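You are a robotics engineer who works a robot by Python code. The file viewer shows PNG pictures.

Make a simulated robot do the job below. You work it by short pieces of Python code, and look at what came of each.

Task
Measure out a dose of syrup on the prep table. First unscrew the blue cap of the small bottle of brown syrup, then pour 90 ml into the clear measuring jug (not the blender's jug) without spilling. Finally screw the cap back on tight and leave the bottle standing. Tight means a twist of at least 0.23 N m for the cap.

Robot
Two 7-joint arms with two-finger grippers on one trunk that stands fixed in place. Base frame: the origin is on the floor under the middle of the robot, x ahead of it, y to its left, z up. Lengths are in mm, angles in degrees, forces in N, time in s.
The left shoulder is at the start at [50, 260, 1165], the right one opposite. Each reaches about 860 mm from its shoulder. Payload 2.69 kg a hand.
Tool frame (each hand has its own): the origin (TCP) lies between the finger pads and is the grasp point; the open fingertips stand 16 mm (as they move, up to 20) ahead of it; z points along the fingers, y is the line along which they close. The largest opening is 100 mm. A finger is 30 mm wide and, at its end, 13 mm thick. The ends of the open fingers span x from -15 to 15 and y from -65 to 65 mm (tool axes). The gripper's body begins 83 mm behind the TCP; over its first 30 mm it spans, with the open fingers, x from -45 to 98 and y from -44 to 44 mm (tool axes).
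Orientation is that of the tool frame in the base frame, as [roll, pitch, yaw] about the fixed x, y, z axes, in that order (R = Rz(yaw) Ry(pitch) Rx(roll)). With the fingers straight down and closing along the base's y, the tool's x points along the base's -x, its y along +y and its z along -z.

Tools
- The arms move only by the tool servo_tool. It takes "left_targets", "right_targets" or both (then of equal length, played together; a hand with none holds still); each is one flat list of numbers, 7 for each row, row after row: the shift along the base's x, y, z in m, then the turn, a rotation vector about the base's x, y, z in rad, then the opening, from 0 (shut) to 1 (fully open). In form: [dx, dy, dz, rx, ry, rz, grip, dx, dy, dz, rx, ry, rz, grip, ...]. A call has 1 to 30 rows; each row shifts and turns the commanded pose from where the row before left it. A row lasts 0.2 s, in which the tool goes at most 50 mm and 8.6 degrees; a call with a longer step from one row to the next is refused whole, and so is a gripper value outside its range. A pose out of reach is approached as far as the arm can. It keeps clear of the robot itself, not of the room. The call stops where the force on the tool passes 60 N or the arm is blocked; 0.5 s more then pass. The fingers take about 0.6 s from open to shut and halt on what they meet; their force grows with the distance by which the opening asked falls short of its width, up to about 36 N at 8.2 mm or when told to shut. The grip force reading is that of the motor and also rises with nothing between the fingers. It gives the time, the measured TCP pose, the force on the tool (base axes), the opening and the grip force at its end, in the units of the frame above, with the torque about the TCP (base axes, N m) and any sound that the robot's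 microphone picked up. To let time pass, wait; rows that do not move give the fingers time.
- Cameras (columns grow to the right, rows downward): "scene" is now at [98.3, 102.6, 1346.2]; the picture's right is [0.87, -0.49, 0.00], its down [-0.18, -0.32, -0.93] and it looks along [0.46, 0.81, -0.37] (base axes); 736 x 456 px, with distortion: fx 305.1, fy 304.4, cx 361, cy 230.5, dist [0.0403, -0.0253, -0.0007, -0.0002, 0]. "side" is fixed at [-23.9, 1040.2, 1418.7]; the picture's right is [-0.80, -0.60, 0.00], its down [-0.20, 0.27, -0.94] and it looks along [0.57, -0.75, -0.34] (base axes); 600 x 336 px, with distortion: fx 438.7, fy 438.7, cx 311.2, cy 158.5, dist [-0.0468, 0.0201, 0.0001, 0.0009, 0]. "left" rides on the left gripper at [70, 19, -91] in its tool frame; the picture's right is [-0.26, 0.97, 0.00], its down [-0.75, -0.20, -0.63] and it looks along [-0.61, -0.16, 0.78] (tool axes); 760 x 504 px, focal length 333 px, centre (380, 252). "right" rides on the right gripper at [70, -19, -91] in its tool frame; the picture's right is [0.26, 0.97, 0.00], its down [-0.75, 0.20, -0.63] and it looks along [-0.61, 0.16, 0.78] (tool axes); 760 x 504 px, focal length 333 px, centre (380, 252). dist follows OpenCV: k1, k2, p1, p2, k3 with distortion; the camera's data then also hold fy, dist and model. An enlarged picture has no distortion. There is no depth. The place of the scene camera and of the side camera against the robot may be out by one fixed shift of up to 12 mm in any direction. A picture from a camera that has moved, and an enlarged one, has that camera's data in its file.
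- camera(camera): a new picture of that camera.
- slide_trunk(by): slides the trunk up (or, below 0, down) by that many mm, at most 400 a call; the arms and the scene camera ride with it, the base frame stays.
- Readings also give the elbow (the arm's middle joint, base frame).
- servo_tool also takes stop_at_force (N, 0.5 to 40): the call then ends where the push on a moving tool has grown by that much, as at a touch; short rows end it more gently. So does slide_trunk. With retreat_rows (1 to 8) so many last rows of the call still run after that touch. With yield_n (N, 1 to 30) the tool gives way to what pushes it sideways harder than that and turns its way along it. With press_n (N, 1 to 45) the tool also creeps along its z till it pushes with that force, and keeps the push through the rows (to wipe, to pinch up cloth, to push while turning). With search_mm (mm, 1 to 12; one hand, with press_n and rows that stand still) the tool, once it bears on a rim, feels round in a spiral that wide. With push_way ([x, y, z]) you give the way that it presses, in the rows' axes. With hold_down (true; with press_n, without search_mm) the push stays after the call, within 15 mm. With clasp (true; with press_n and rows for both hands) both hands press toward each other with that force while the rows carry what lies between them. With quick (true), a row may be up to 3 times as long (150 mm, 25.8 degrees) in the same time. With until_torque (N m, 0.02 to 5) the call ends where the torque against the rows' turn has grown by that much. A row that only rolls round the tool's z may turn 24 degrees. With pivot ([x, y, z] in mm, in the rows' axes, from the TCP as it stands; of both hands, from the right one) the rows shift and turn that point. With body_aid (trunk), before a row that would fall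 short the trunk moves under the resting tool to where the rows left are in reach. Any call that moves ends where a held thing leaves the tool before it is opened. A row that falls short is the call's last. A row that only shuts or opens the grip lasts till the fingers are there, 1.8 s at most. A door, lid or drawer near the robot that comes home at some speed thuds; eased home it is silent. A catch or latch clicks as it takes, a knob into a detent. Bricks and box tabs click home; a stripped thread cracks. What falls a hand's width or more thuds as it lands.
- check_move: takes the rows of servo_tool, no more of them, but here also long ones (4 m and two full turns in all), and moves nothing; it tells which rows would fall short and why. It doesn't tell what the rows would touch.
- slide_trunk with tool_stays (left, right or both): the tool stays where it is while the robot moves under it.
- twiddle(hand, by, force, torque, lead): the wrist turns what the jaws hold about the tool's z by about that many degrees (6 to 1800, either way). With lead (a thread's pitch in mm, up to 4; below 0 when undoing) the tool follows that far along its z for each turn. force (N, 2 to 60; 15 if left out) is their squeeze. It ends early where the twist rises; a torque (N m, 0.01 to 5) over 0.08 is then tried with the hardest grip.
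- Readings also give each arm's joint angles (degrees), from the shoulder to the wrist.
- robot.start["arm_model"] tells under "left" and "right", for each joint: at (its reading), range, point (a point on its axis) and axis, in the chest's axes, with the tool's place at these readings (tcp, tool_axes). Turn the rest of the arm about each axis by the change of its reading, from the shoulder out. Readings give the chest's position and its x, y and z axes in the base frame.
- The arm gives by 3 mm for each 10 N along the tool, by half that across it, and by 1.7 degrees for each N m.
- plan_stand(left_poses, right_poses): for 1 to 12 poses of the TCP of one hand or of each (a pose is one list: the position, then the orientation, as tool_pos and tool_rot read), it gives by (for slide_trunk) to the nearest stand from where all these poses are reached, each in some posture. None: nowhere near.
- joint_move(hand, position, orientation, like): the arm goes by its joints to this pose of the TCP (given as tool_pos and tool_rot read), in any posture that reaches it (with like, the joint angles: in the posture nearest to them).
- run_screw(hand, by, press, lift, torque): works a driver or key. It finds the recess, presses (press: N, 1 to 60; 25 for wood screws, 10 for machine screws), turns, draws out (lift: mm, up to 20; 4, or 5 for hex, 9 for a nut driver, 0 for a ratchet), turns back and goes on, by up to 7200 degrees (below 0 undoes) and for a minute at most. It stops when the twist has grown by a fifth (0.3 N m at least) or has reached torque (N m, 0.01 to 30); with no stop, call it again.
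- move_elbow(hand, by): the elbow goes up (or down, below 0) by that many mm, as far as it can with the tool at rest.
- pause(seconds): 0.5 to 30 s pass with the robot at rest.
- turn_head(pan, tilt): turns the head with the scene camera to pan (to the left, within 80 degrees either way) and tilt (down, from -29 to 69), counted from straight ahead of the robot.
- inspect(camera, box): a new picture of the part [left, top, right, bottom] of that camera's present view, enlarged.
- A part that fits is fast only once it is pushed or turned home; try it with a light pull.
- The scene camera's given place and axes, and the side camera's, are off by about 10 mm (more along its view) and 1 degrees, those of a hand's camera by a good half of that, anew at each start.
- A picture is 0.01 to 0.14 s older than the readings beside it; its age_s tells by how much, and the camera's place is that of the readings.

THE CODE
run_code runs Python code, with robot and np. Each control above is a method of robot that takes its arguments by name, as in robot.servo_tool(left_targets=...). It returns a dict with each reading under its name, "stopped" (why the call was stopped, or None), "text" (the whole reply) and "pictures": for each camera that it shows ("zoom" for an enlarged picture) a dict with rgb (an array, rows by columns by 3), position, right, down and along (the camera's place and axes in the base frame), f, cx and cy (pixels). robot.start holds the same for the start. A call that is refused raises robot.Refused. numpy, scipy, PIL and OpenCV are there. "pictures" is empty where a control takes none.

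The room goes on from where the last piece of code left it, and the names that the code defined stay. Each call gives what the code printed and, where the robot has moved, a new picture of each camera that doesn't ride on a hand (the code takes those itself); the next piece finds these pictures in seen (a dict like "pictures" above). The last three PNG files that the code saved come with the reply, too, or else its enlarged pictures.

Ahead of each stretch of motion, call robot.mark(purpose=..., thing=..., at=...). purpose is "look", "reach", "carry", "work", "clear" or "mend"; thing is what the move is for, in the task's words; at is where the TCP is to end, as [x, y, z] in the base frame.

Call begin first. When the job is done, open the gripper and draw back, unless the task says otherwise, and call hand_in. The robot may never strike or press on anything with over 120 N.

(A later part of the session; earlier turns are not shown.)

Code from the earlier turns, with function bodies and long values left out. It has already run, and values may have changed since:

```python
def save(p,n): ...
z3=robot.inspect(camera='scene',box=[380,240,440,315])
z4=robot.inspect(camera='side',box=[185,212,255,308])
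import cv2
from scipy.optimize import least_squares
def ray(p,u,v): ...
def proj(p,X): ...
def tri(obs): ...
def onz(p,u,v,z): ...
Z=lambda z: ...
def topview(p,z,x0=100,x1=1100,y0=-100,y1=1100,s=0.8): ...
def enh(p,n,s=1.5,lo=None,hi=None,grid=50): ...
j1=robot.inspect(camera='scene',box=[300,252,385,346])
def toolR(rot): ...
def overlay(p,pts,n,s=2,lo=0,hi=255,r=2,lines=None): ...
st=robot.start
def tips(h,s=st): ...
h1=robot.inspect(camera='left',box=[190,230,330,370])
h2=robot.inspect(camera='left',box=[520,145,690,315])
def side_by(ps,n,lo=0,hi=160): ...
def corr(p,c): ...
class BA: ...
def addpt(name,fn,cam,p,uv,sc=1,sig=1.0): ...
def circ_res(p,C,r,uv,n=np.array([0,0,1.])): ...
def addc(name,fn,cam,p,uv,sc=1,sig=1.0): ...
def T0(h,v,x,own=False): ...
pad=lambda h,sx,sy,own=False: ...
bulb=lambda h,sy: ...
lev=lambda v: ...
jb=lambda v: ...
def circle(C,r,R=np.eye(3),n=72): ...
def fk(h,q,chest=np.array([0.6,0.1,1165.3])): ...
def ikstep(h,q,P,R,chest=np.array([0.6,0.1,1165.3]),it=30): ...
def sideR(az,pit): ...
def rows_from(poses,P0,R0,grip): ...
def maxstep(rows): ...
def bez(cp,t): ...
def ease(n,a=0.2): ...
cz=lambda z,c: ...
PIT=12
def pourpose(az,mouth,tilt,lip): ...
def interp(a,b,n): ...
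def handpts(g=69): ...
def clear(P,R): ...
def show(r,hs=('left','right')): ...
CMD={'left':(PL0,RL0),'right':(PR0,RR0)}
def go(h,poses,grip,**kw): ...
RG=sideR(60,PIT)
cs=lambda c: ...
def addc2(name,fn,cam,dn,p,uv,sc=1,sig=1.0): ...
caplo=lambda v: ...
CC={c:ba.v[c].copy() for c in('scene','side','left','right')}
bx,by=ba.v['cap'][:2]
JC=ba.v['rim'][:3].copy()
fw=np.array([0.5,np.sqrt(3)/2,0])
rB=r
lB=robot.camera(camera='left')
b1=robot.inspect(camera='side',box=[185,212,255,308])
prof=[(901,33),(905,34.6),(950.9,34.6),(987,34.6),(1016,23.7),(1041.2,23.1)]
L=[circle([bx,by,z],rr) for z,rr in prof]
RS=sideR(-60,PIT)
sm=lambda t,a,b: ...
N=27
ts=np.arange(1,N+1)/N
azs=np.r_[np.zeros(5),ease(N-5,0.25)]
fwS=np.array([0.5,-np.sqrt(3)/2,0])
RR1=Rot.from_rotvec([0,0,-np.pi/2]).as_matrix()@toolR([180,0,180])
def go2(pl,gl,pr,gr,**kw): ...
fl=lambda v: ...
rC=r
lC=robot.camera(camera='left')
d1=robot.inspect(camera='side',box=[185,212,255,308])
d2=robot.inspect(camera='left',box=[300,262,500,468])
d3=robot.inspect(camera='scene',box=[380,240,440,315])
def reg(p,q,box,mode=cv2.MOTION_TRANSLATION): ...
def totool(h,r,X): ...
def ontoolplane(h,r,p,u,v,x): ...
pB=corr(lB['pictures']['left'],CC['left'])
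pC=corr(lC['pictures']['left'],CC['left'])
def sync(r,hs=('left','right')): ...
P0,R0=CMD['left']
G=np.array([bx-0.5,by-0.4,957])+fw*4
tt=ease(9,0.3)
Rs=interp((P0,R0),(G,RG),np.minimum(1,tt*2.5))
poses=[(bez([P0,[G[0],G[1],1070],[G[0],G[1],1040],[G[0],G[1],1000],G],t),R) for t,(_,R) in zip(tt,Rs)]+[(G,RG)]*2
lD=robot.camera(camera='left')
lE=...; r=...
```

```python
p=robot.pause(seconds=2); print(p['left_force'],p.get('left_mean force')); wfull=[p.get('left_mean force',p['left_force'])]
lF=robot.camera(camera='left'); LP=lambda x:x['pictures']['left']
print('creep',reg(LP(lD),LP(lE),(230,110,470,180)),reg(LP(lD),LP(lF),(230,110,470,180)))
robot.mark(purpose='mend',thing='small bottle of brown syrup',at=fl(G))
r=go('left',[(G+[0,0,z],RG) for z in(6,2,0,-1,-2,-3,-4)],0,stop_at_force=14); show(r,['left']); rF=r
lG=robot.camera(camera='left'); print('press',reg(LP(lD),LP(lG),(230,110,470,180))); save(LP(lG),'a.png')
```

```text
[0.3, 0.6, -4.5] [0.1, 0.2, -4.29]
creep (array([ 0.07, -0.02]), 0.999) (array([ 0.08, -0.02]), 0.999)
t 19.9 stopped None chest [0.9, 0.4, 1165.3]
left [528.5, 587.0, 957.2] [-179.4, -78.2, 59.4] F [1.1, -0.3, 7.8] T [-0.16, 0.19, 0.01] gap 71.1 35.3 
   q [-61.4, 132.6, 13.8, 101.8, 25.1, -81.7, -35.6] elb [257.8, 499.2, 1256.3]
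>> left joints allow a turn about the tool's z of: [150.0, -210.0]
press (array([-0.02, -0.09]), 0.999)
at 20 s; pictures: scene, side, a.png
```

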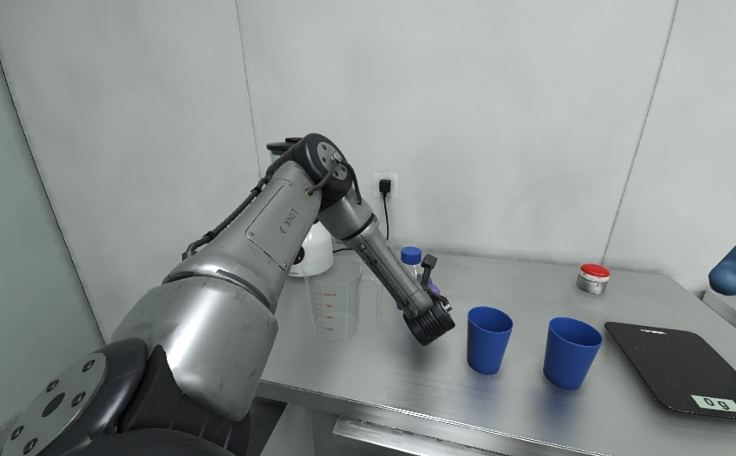

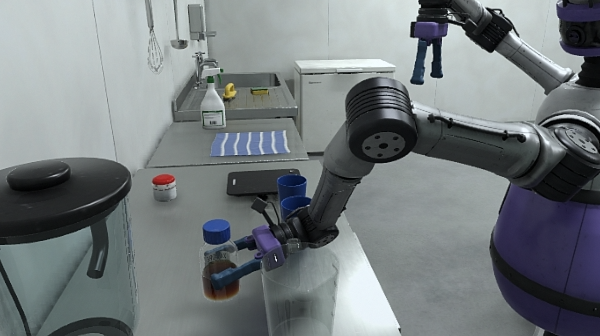

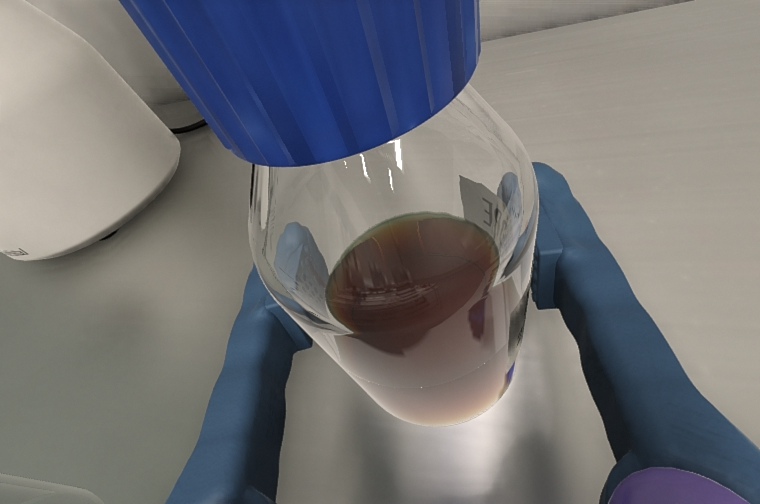

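```python
GH=56
STN=np.array([430,160,1068.])
W0=G-RG[:,2]*205; W1=STN-RS[:,2]*205
posesL=[]
for t,a in zip(ts,azs):
    R=sideR(60-120*a,PIT); Wt=W0+(W1-W0)*a; Wt[2]=W0[2]+140*sm(t,0,0.4)+(W1[2]-W0[2]-140)*sm(t,0.65,1)
    posesL.append((Wt+R[:,2]*205,R))
AX=STN-4*fwS; PR1=np.array([AX[0],AX[1],1192.])
posesR=interp(CMD['right'],(PR1,RR1),np.r_[np.zeros(9),ease(N-9,0.3)])
robot.mark(purpose='carry',thing='small bottle of brown syrup',at=fl(STN))
r=go2(posesL,0,posesR,[1]*21+[0.92,0.84,0.76,0.72,0.72,0.72]); show(r); rC=r
lC=robot.camera(camera='left'); save(LP(lC),'a.png'); print(reg(LP(lD),LP(lC),(230,110,470,180)))
rc=robot.camera(camera='right')
Lc=[circle([AX[0],AX[1],z+111],q) for z,q in prof]
overlay(corr(rc['pictures']['right'],CC['right']),None,'b.png',1.5,0,220,lines=Lc)
c1=robot.inspect(camera='scene',box=[540,310,736,456]); overlay(cz(c1,'scene'),None,'c.png',2,0,220,lines=Lc)
```

```text
t 27.0 stopped None chest [0.4, 0.1, 1165.9]
left [430.1, 160.7, 1066.7] [-179.8, -78.1, -60.0] F [-0.1, -0.5, -4.5] T [-0.02, 0.0, 0.05] gap 71.1 36.0 
   q [-40.9, 113.9, 21.8, 133.4, -103.9, -16.1, 11.4] elb [158.6, 560.1, 1256.2]
right [430.3, 163.4, 1193.4] [-179.8, 0.0, 89.9] F [-0.3, -0.1, -0.3] T [0.01, 0.0, -0.01] gap 72.3 0.2 
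   q [127.0, -21.4, -100.5, 45.8, -48.6, 97.6, -23.2] elb [293.3, -118.1, 1341.0]
>> left joints allow a turn about the tool's z of: [230.0, -160.0]
>> right joints allow a turn about the tool's z of: [0.0, -150.0]
(array([ 0.59, -1.38]), 0.945)
at 27 s; pictures: scene, side, a.png, b.png, c.png
```

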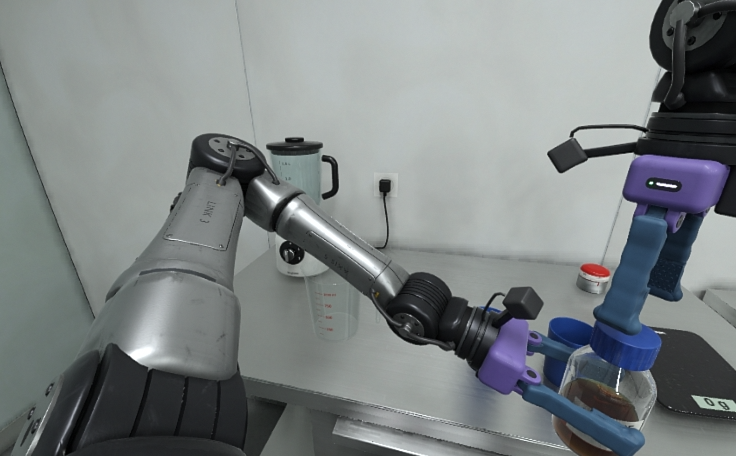

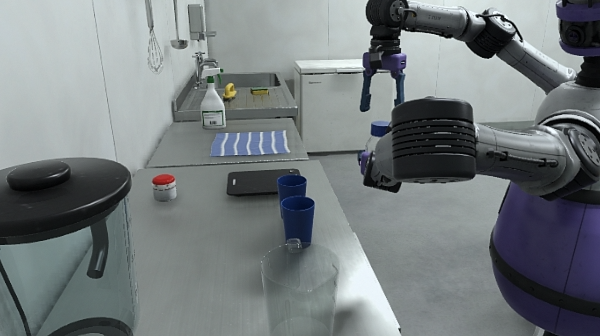

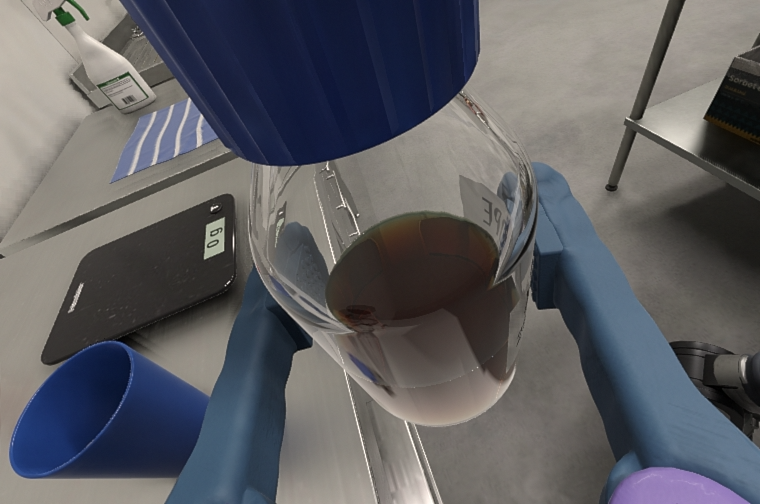

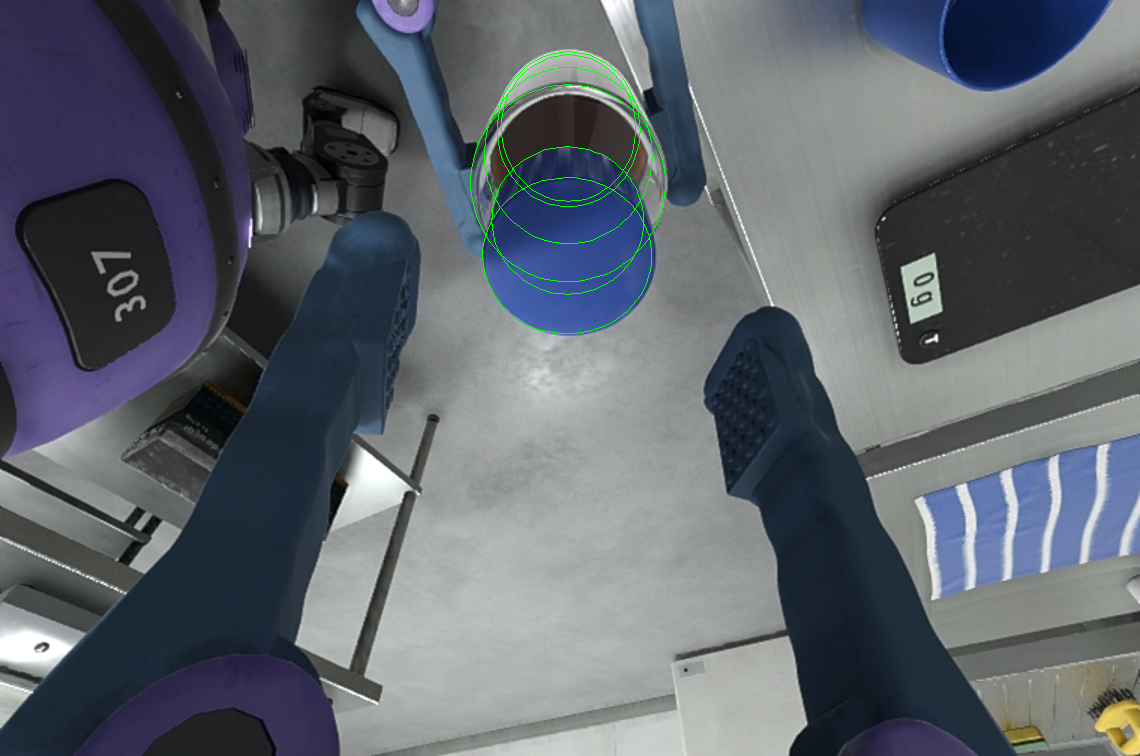

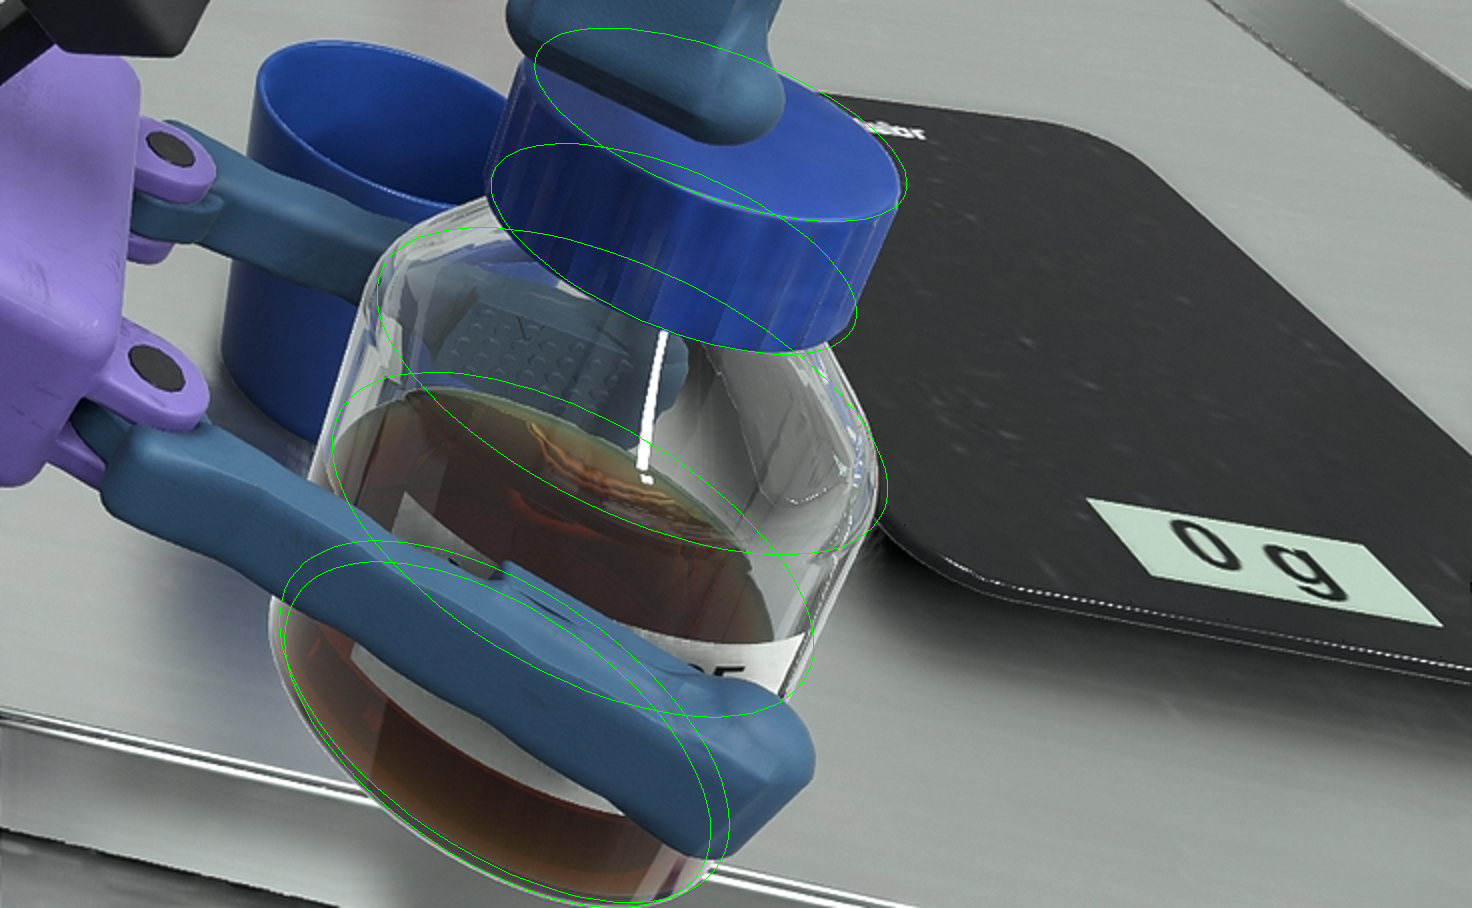

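```python
downR=lambda yaw:toolR([180,0,yaw])
CAPZ=1152.0
for yaw in (90,120,150,180,210,240):
    Pg=np.array([AX[0],AX[1],CAPZ-11])
    print(yaw,robot.check_move(right_targets=rows_from([(Pg,downR(yaw))],*CMD['right'],0.7))['text'])
for sg in(1,-1):
    ps=[(Pg,downR(90))]+[(Pg,downR(90+sg*15*k)) for k in range(1,15)]
    print(sg,robot.check_move(right_targets=rows_from(ps,*CMD['right'],0.56))['text'])
print(AX, Pg)
```

```text
90 every row is in reach
120 every row is in reach
150 every row is in reach
180 every row is in reach
210 every row is in reach
240 every row is in reach
1 right hand would fall short: row 12, 13, 14, 15 (row 12: joint 7 at its end (1 is at the shoulder); short by 0.0 mm and 6.0 degrees; another posture of the arm reaches the last pose; with body_aid the robot looks for a place from which the rows are in reach)
-1 right hand would fall short: row 15 (row 15: the arm would meet the robot's body; short by 0.0 mm and 14.0 degrees; another posture of the arm reaches the last pose; with body_aid the robot looks for a place from which the rows are in reach)
[ 428.          163.46410162 1068.        ] [ 428.          163.46410162 1141.        ]
at 27 s; pictures: scene, side
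```

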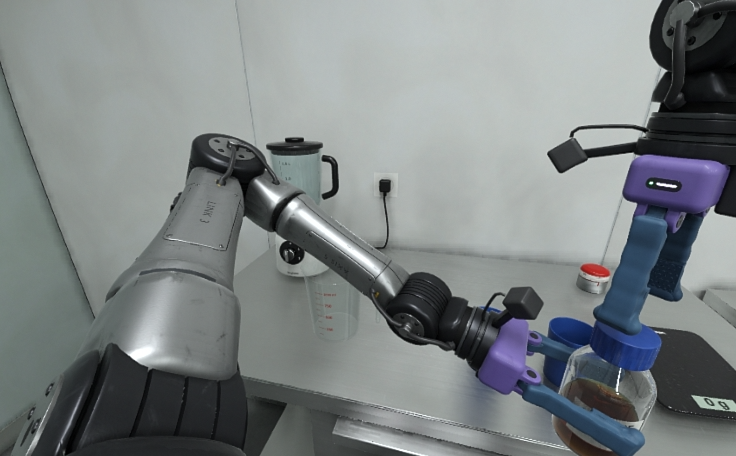

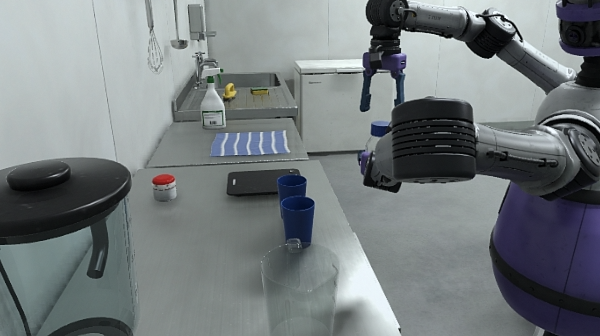

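```python
def bluemask(p,thr=1.55):
    a=np.asarray(p['rgb']).astype(float); a=cv2.GaussianBlur(a,(0,0),1.0)
    return ((a[...,2]>thr*a[...,1])&(a[...,2]>30)).astype(np.uint8)
c2=robot.inspect(camera='right',box=[300,25,460,235]); overlay(cz(c2,'right'),None,'a.png',2,0,220,lines=Lc[-1:]+Lc[:1])
c3=robot.inspect(camera='side',box=[350,85,420,150]); overlay(cz(c3,'side'),tips('right',rC),'b.png',2,0,220,lines=Lc[-2:])
```

```text
at 27 s; pictures: a.png, b.png
```

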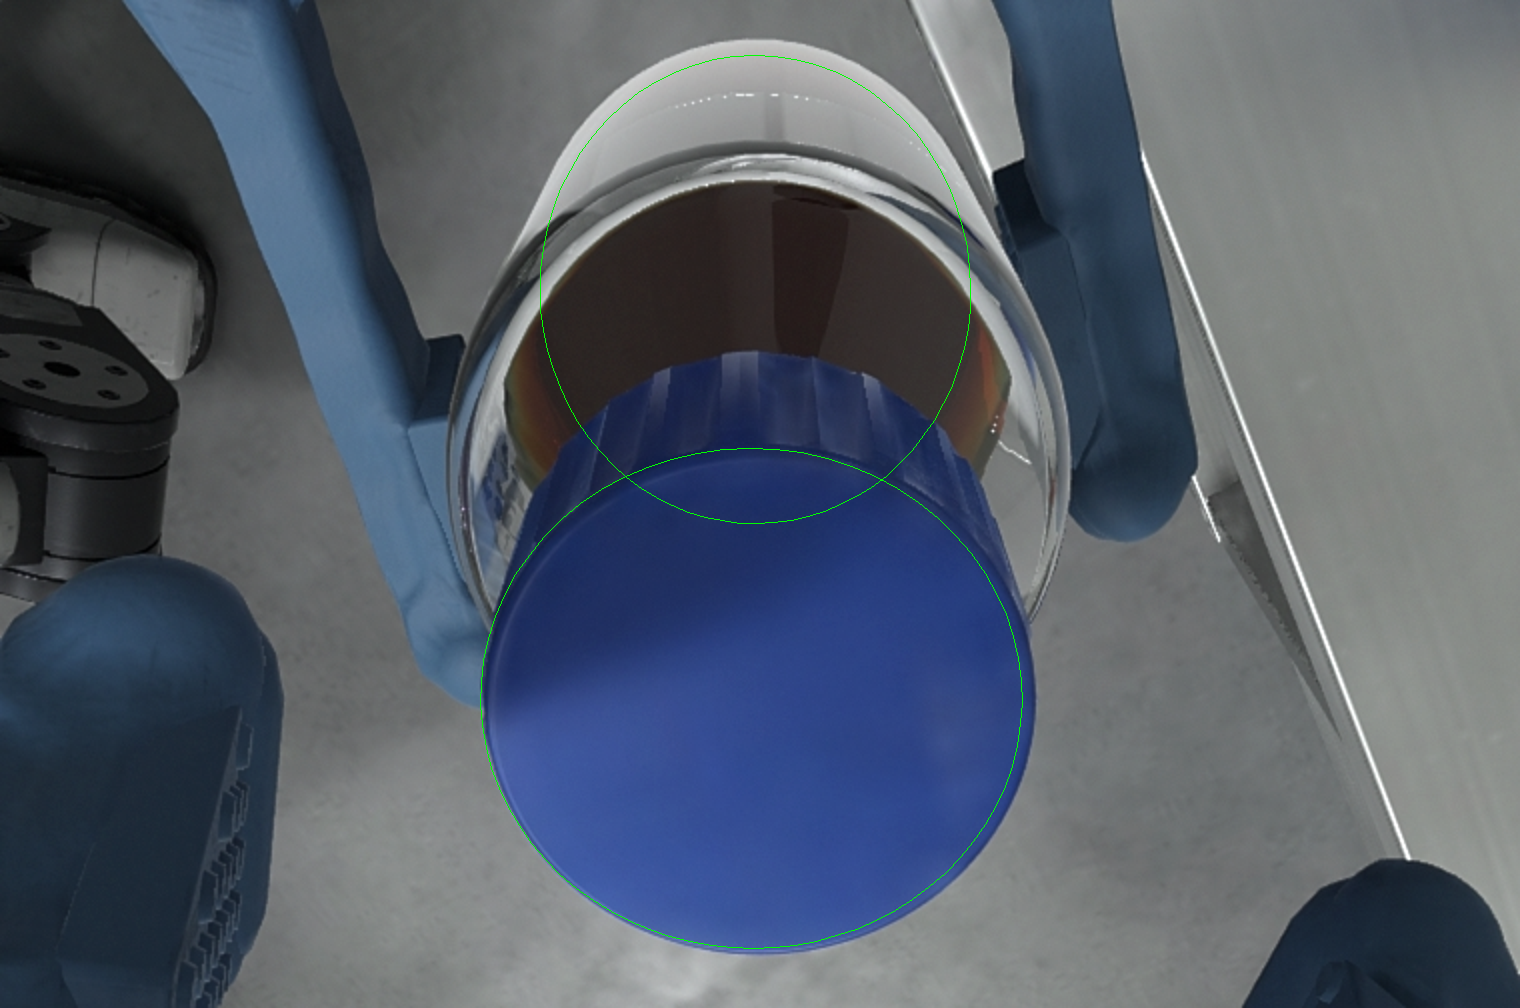

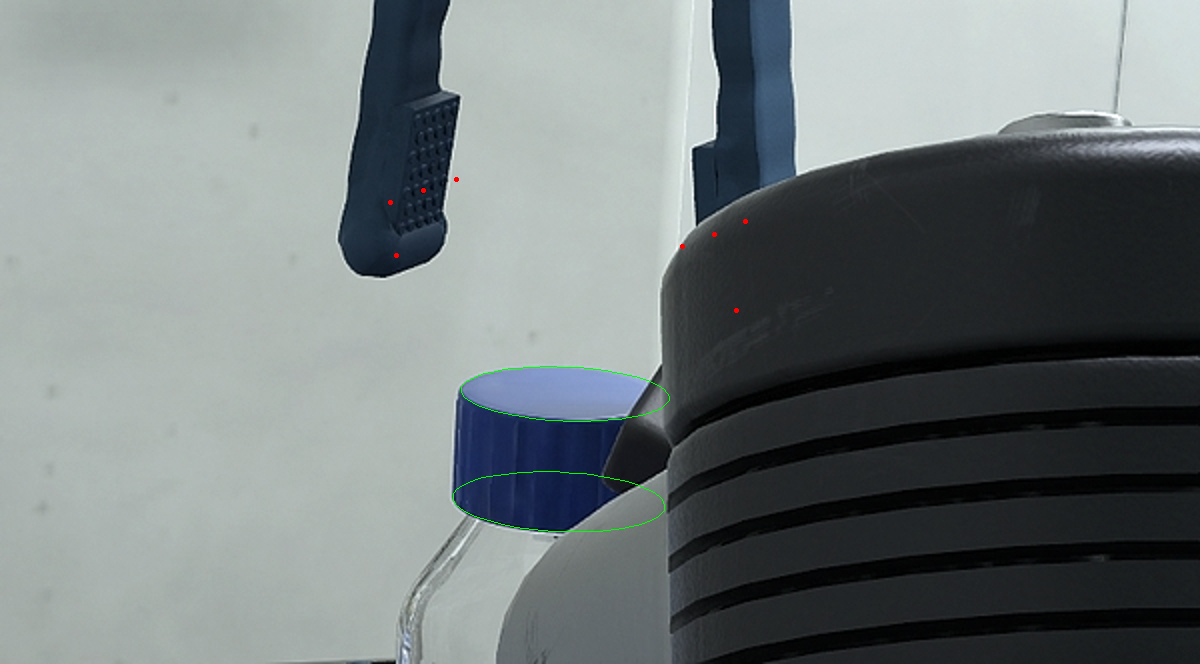

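```python
PG=CMD['right'][0]+np.array([-1.3,0.2,-49.0])
robot.mark(purpose='reach',thing='blue cap',at=[428.5,163.6,1144.0])
poses=interp(CMD['right'],(PG,RR1),ease(5,0.35))+[(PG,RR1)]*3
r=go('right',poses,[0.72,0.72,0.66,0.6,0.56,0,0,0]); show(r); print(r.get('left_mean force'),r.get('right_mean force')); rH=r
RP=lambda x:x['pictures']['right']
lH=robot.camera(camera='left'); save(LP(lH),'a.png'); rh=robot.camera(camera='right'); save(RP(rh),'b.png')
c4=robot.inspect(camera='side',box=[350,95,420,160]); enh(Z(c4),'c.png',1.5,0,220)
```

```text
t 29.2 stopped None chest [0.6, 0.1, 1165.8]
left [431.0, 161.0, 1066.7] [-179.7, -78.0, -60.1] F [0.4, -0.6, -5.1] T [0.03, -0.01, 0.0] gap 71.1 35.6 
   q [-41.0, 113.9, 21.8, 133.3, -103.8, -16.0, 11.4] elb [158.6, 560.1, 1256.2]
right [427.6, 164.7, 1143.8] [-179.8, -0.1, 90.0] F [0.2, 0.1, 0.5] T [0.03, -0.02, -0.02] gap 46.8 35.9 
   q [123.6, -19.4, -102.2, 54.0, -50.6, 91.1, -19.8] elb [306.0, -131.8, 1330.1]
>> right joints allow a turn about the tool's z of: [70.0, -160.0]
[-0.06, -0.92, -5.1] [0.17, 1.07, 0.53]
at 29 s; pictures: scene, side, a.png, b.png, c.png
```

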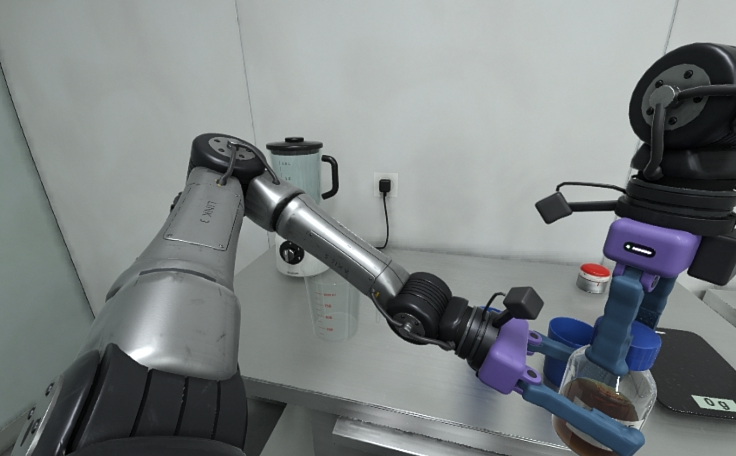

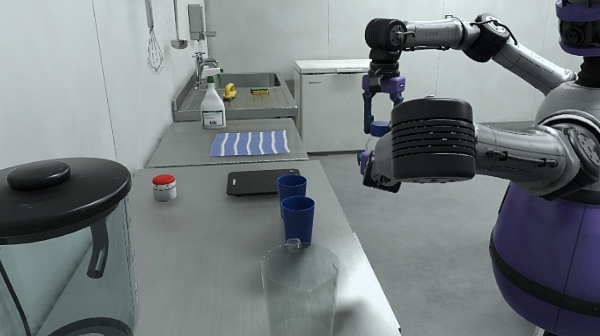

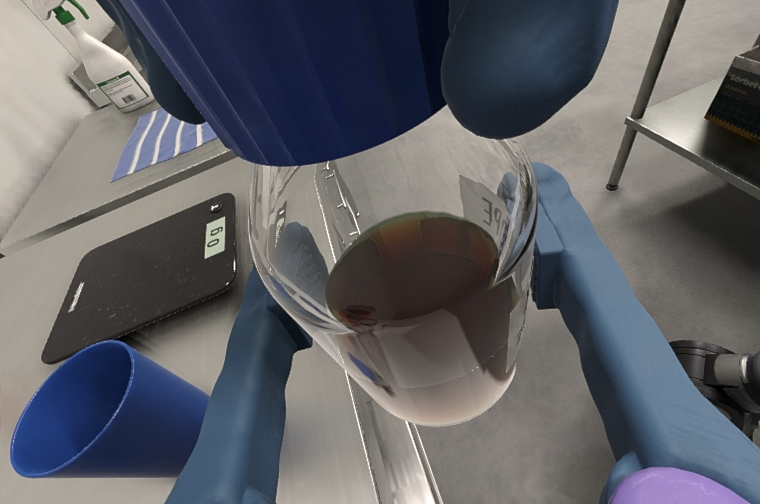

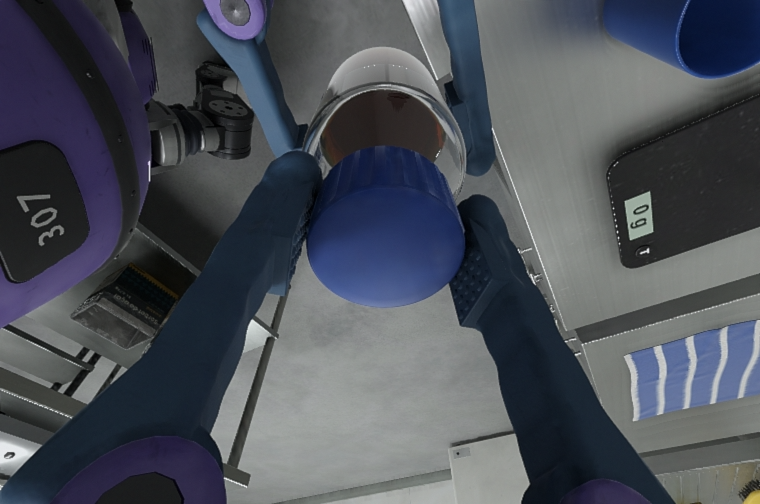

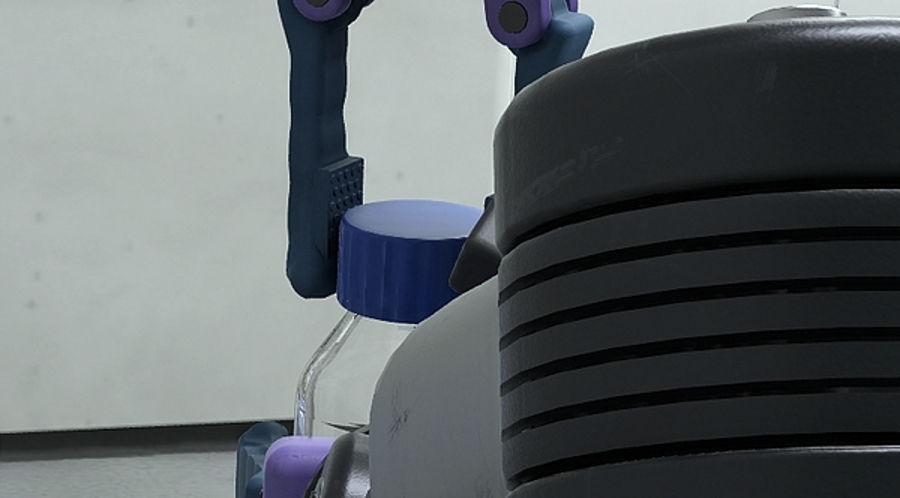

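```python
robot.mark(purpose='work',thing='blue cap',at=[428.5,163.6,1149.0])
r=robot.twiddle(hand='right',by=-720,force=30,torque=1.0,lead=-3); show(r); rI=r
lI=robot.camera(camera='left'); save(LP(lI),'a.png'); ri=robot.camera(camera='right'); save(RP(ri),'b.png')
c5=robot.inspect(camera='side',box=[350,95,420,160]); enh(Z(c5),'c.png',1.5,0,220)
```

```text
t 50.1 stopped it has come off its thread and is still held chest [0.6, 0.1, 1165.8]
left [430.8, 161.4, 1067.4] [-179.9, -78.0, -59.9] F [-0.4, 0.6, -3.8] T [0.02, 0.01, 0.0] gap 71.1 35.4 
   q [-40.5, 114.0, 21.6, 133.3, -104.1, -16.1, 11.9] elb [156.9, 560.3, 1260.5]
right [429.2, 164.5, 1153.2] [179.8, 0.1, -129.9] F [0.8, 0.0, -0.4] T [0.0, 0.0, -0.03] gap 46.8 36.3 
   q [110.6, -19.5, -79.7, 52.7, -76.0, 103.8, -154.4] elb [336.5, -130.9, 1274.5]
>> fingers rolled: -500.0
>> strokes: 4
>> stopped: it has come off its thread and is still held
at 50 s; pictures: scene, side, a.png, b.png, c.png
```

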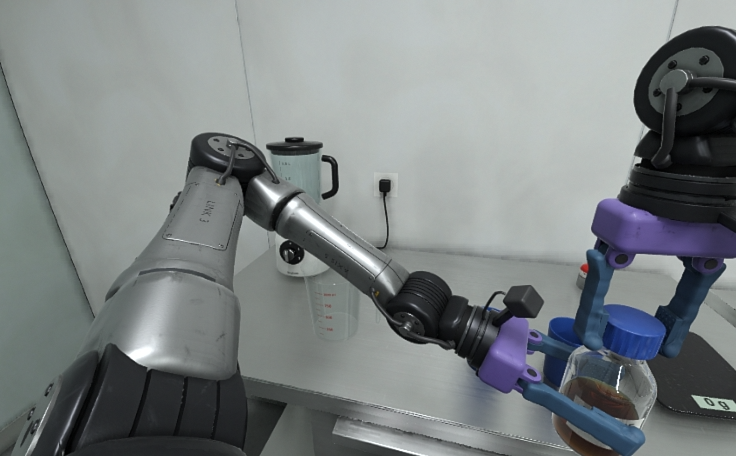

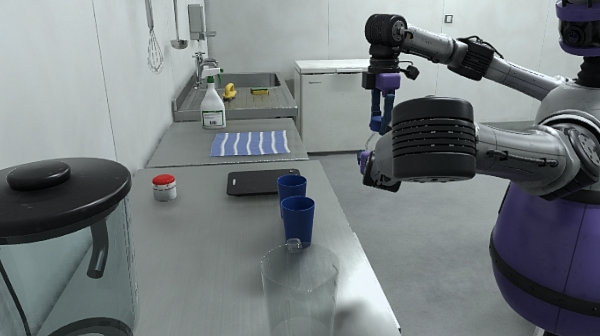

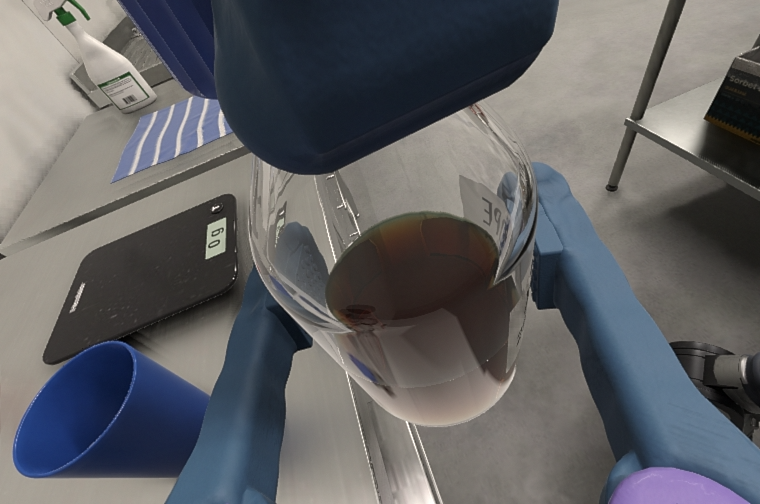

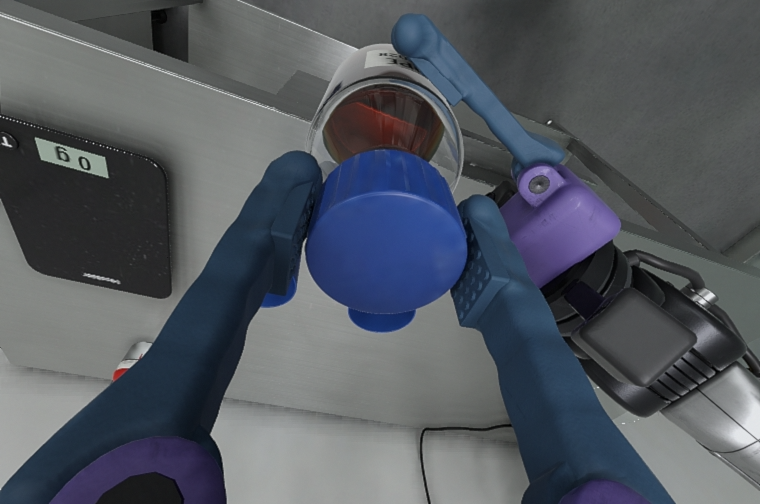

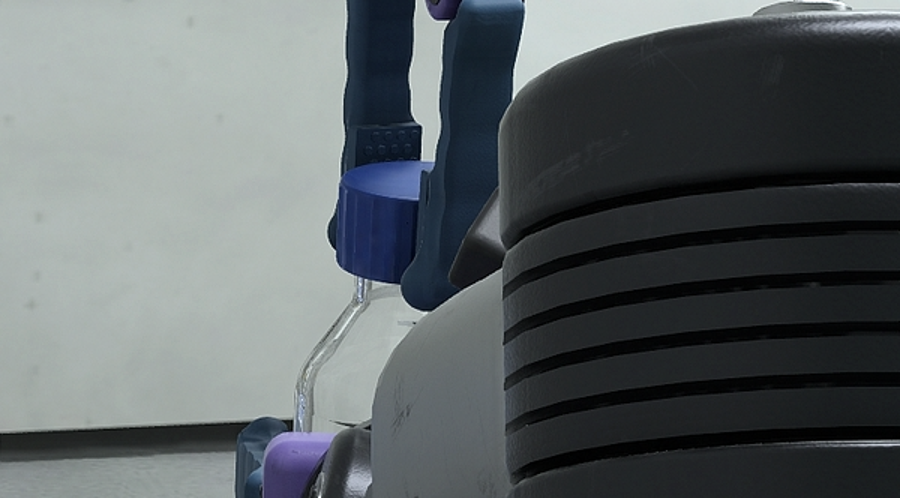

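```python
sync(rI,['right']); POFF,ROFF=CMD['right']
ps=interp(CMD['right'],(POFF+[0,0,38],ROFF),ease(6,0.4))
print(robot.check_move(right_targets=rows_from(ps,*CMD['right'],0))['text'])
robot.mark(purpose='carry',thing='blue cap',at=fl(POFF+[0,0,38]))
r=go('right',ps,0); show(r); rJ=r
lJ=robot.camera(camera='left'); save(LP(lJ),'a.png'); rj=robot.camera(camera='right')
n1=robot.inspect(camera='scene',box=[545,315,680,456]); enh(Z(n1),'b.png',2,0,220)
n2=robot.inspect(camera='right',box=[300,15,470,200]); enh(Z(n2),'c.png',2,0,220)
```

```text
every row is in reach
t 51.8 stopped None chest [0.6, 0.1, 1165.4]
left [430.8, 161.4, 1067.5] [-179.9, -78.0, -59.9] F [0.3, 0.2, -4.5] T [0.03, -0.03, 0.01] gap 71.1 35.0 
   q [-40.4, 114.0, 21.6, 133.3, -104.1, -16.1, 12.0] elb [156.9, 560.3, 1260.5]
right [430.5, 165.5, 1190.2] [179.7, 0.1, -129.9] F [0.6, 0.5, 0.2] T [0.0, 0.03, 0.03] gap 46.8 36.3 
   q [116.5, -21.4, -80.8, 46.0, -70.9, 105.8, -158.0] elb [316.9, -123.5, 1299.8]
>> right joints allow a turn about the tool's z of: [230.0, -10.0]
at 52 s; pictures: scene, side, a.png, b.png, c.png
```

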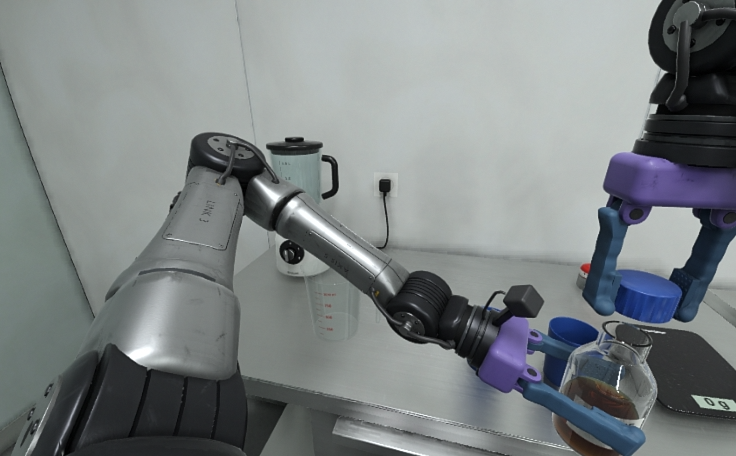

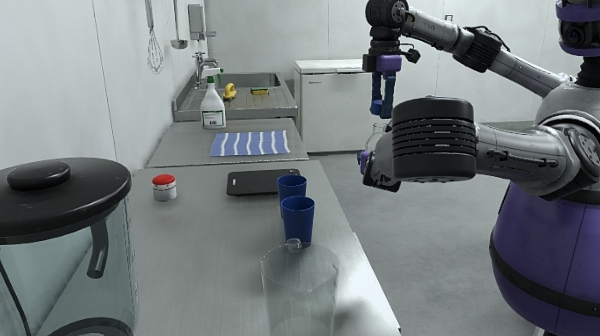

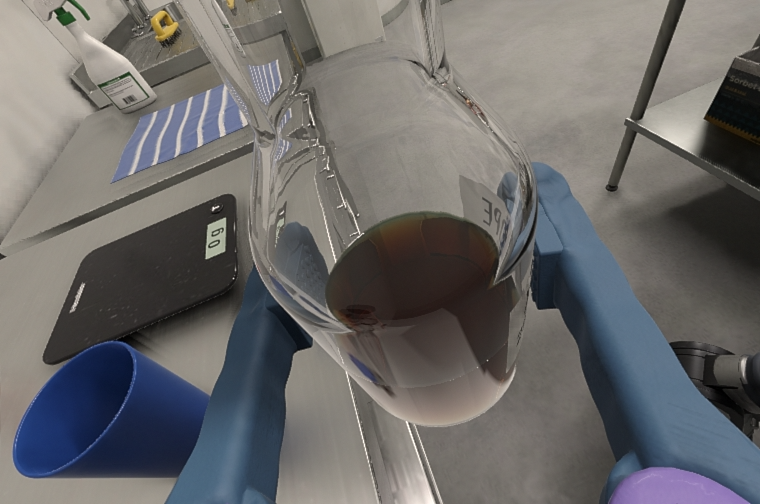

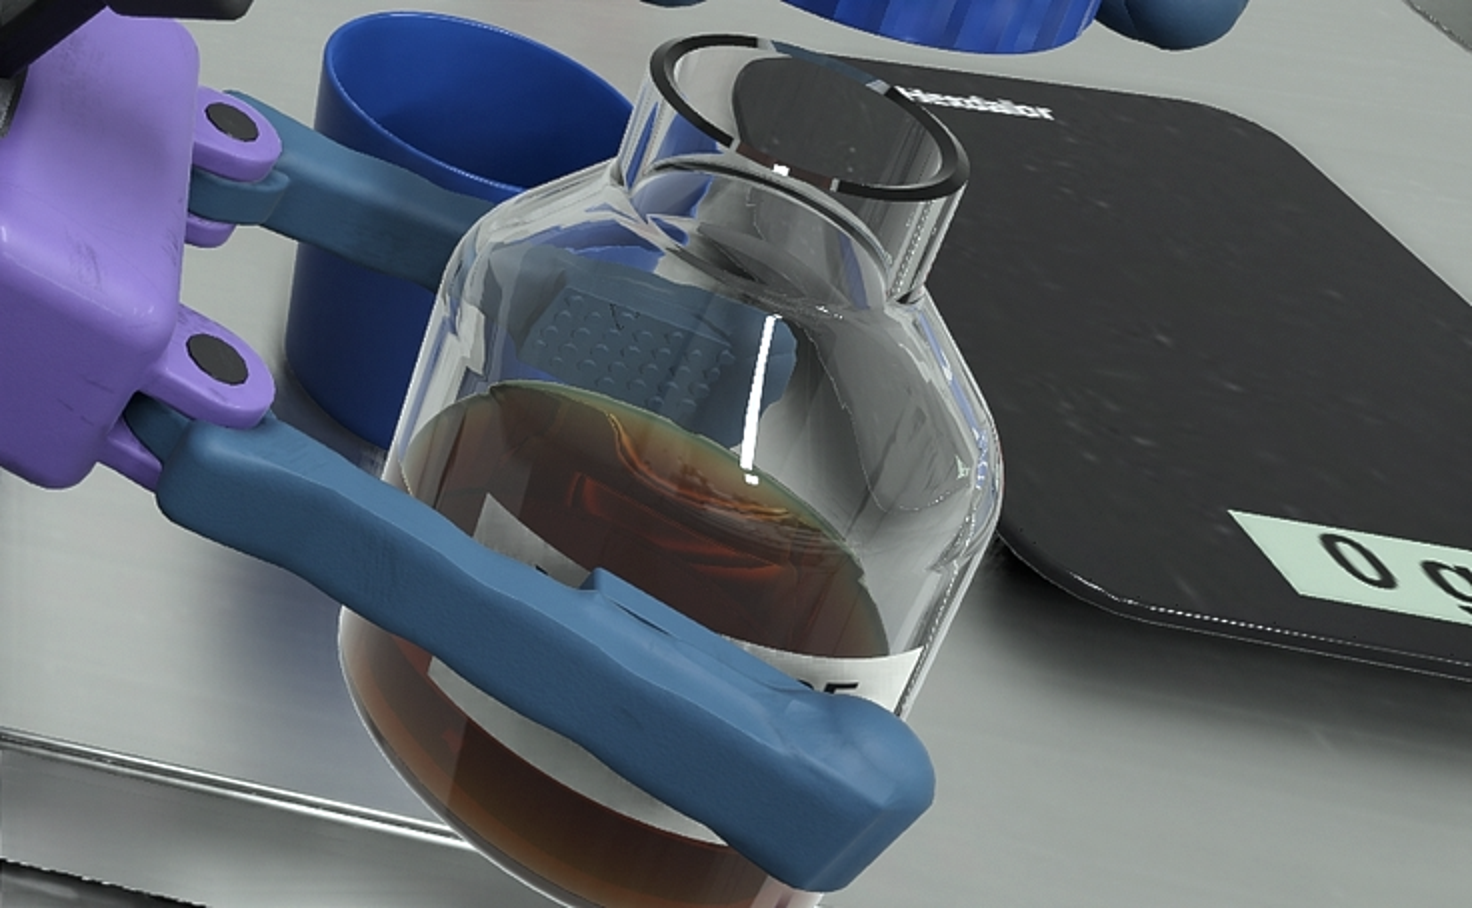

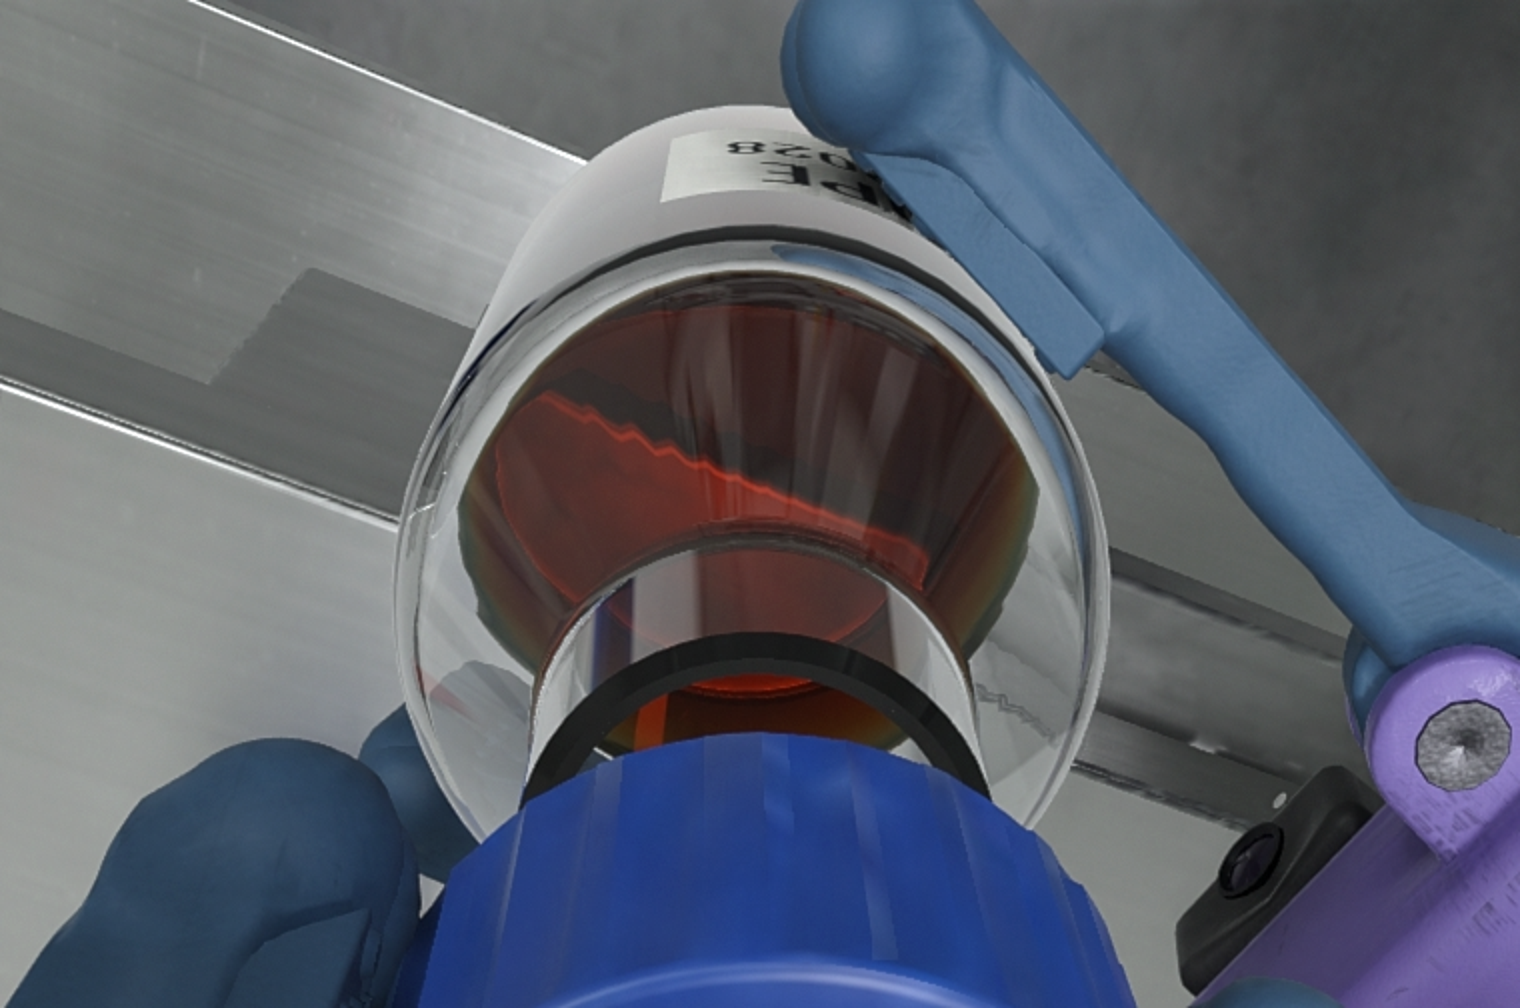

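```python
pn=cz(n1,'scene'); pr_=cz(n2,'right')
outer=np.array([(650,68),(712,33),(800,44),(890,83),(950,135),(969,172),(905,200),(835,191),(735,153),(680,118)])/2
inner=np.array([(667,72),(722,43),(880,93),(944,164),(893,186),(835,178),(738,141)])/2
outer2=np.array([(521,800),(600,692),(680,644),(760,631),(850,648),(940,712),(991,795)])/2
inner2=np.array([(575,775),(660,693),(760,669),(850,694),(930,768)])/2
def f(x): 
    C=x[:3]; C2=C+x[5:8]
    return np.r_[circ_res(pn,C,x[3],outer),circ_res(pn,C,x[4],inner),circ_res(pr_,C2,x[3],outer2),circ_res(pr_,C2,x[4],inner2),x[5:8]/0.7,(C[:2]-[429,164.3])/0.7]
s=least_squares(f,[429,164,1149,19,17,0,0,0]); print(np.round(s.x,2),np.round(s.fun,1)); NECK=s.x[:3].copy()
def sil(p,uv,ax):
    out=[]
    for u,v in uv:
        o,d=ray(p,u,v); t=-((o[:2]-ax[:2])@d[:2])/(d[:2]@d[:2]); X=o+t*d; out.append((round(X[2]-1012,1),round(np.linalg.norm(X[:2]-ax[:2]),1)))
    return out
print(np.array(sil(pn,np.array([(345,605),(385,465),(420,350),(445,270),(480,222),(550,186),(614,158),(635,105)])/2,NECK)).T)
print(np.array(sil(pn,np.array([(910,712),(960,615),(995,530),(1003,470),(985,395),(955,338),(925,290),(950,225)])/2,NECK)).T)
pj=cz(j1,'scene')
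def oncone(p,u,v,r0,r1):
    o,d=ray(p,u,v)
    from scipy.optimize import brentq
    t1=-((o[:2]-JC[:2])@d[:2])/(d[:2]@d[:2])
    g=lambda t:np.linalg.norm((o+t*d)[:2]-JC[:2])-(r0+(r1-r0)*((o+t*d)[2]-905)/(JC[2]-905))
    return o+d*brentq(g,t1-150,t1)
print(np.array(sil(pj,np.array([(455,745),(430,590),(400,410),(897,730),(912,520),(925,330)])/2,JC)).T+[[1012],[0]])
marks={125:(551,795),250:(574,744),375:(537,678),500:(562,629),625:(524,566),750:(551,519),875:(511,456),1000:(540,410)}
for k,(u,v) in marks.items(): print(k,np.round(oncone(pj,u/2,v/2,50,59.7),2))
print(np.array([1,2]).shape, robot.pause(seconds=3).get('left_mean force'))
```

```text
[ 4.28400e+02  1.64870e+02  1.14793e+03  1.85700e+01  1.57600e+01
 -6.00000e-01 -1.22000e+00 -7.40000e-01] [-1.1 -0.6  1.4  0.9 -1.5  0.2 -0.5 -0.   0.2  0.9  1.6  0.1 -1.   0.9
 -0.3 -0.8 -0.4  0.4 -2.2  0.3  0.8  0.7 -0.7  1.2 -0.5  0.8  1.5 -0.7
 -2.  -0.9 -1.7 -1.1 -0.9  0.8]
[[  4.9  39.5  66.3  84.1  95.8 107.1 116.3 126.9]
 [ 35.   35.3  35.2  35.1  32.4  25.2  18.7  18.3]]
[[ 45.8  67.   83.8  93.9 104.  110.5 115.8 127.6]
 [ 35.   35.5  35.1  33.3  28.7  23.7  19.   18.8]]
[[ 904.5  946.8  993.5  898.7  955.9 1004.7]
 [  49.7   52.2   55.2   50.3   54.4   57.8]]
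125 [286.52 563.39 920.91]
250 [289.94 557.15 937.02]
375 [284.76 562.09 952.53]
500 [288.41 555.7  967.43]
625 [283.2  560.81 981.57]
750 [287.09 554.29 995.36]
875 [ 281.7   559.65 1008.96]
1000 [ 285.81  552.96 1021.95]
(2,) [0.07, 0.04, -4.23]
at 55 s; pictures: scene, side
```

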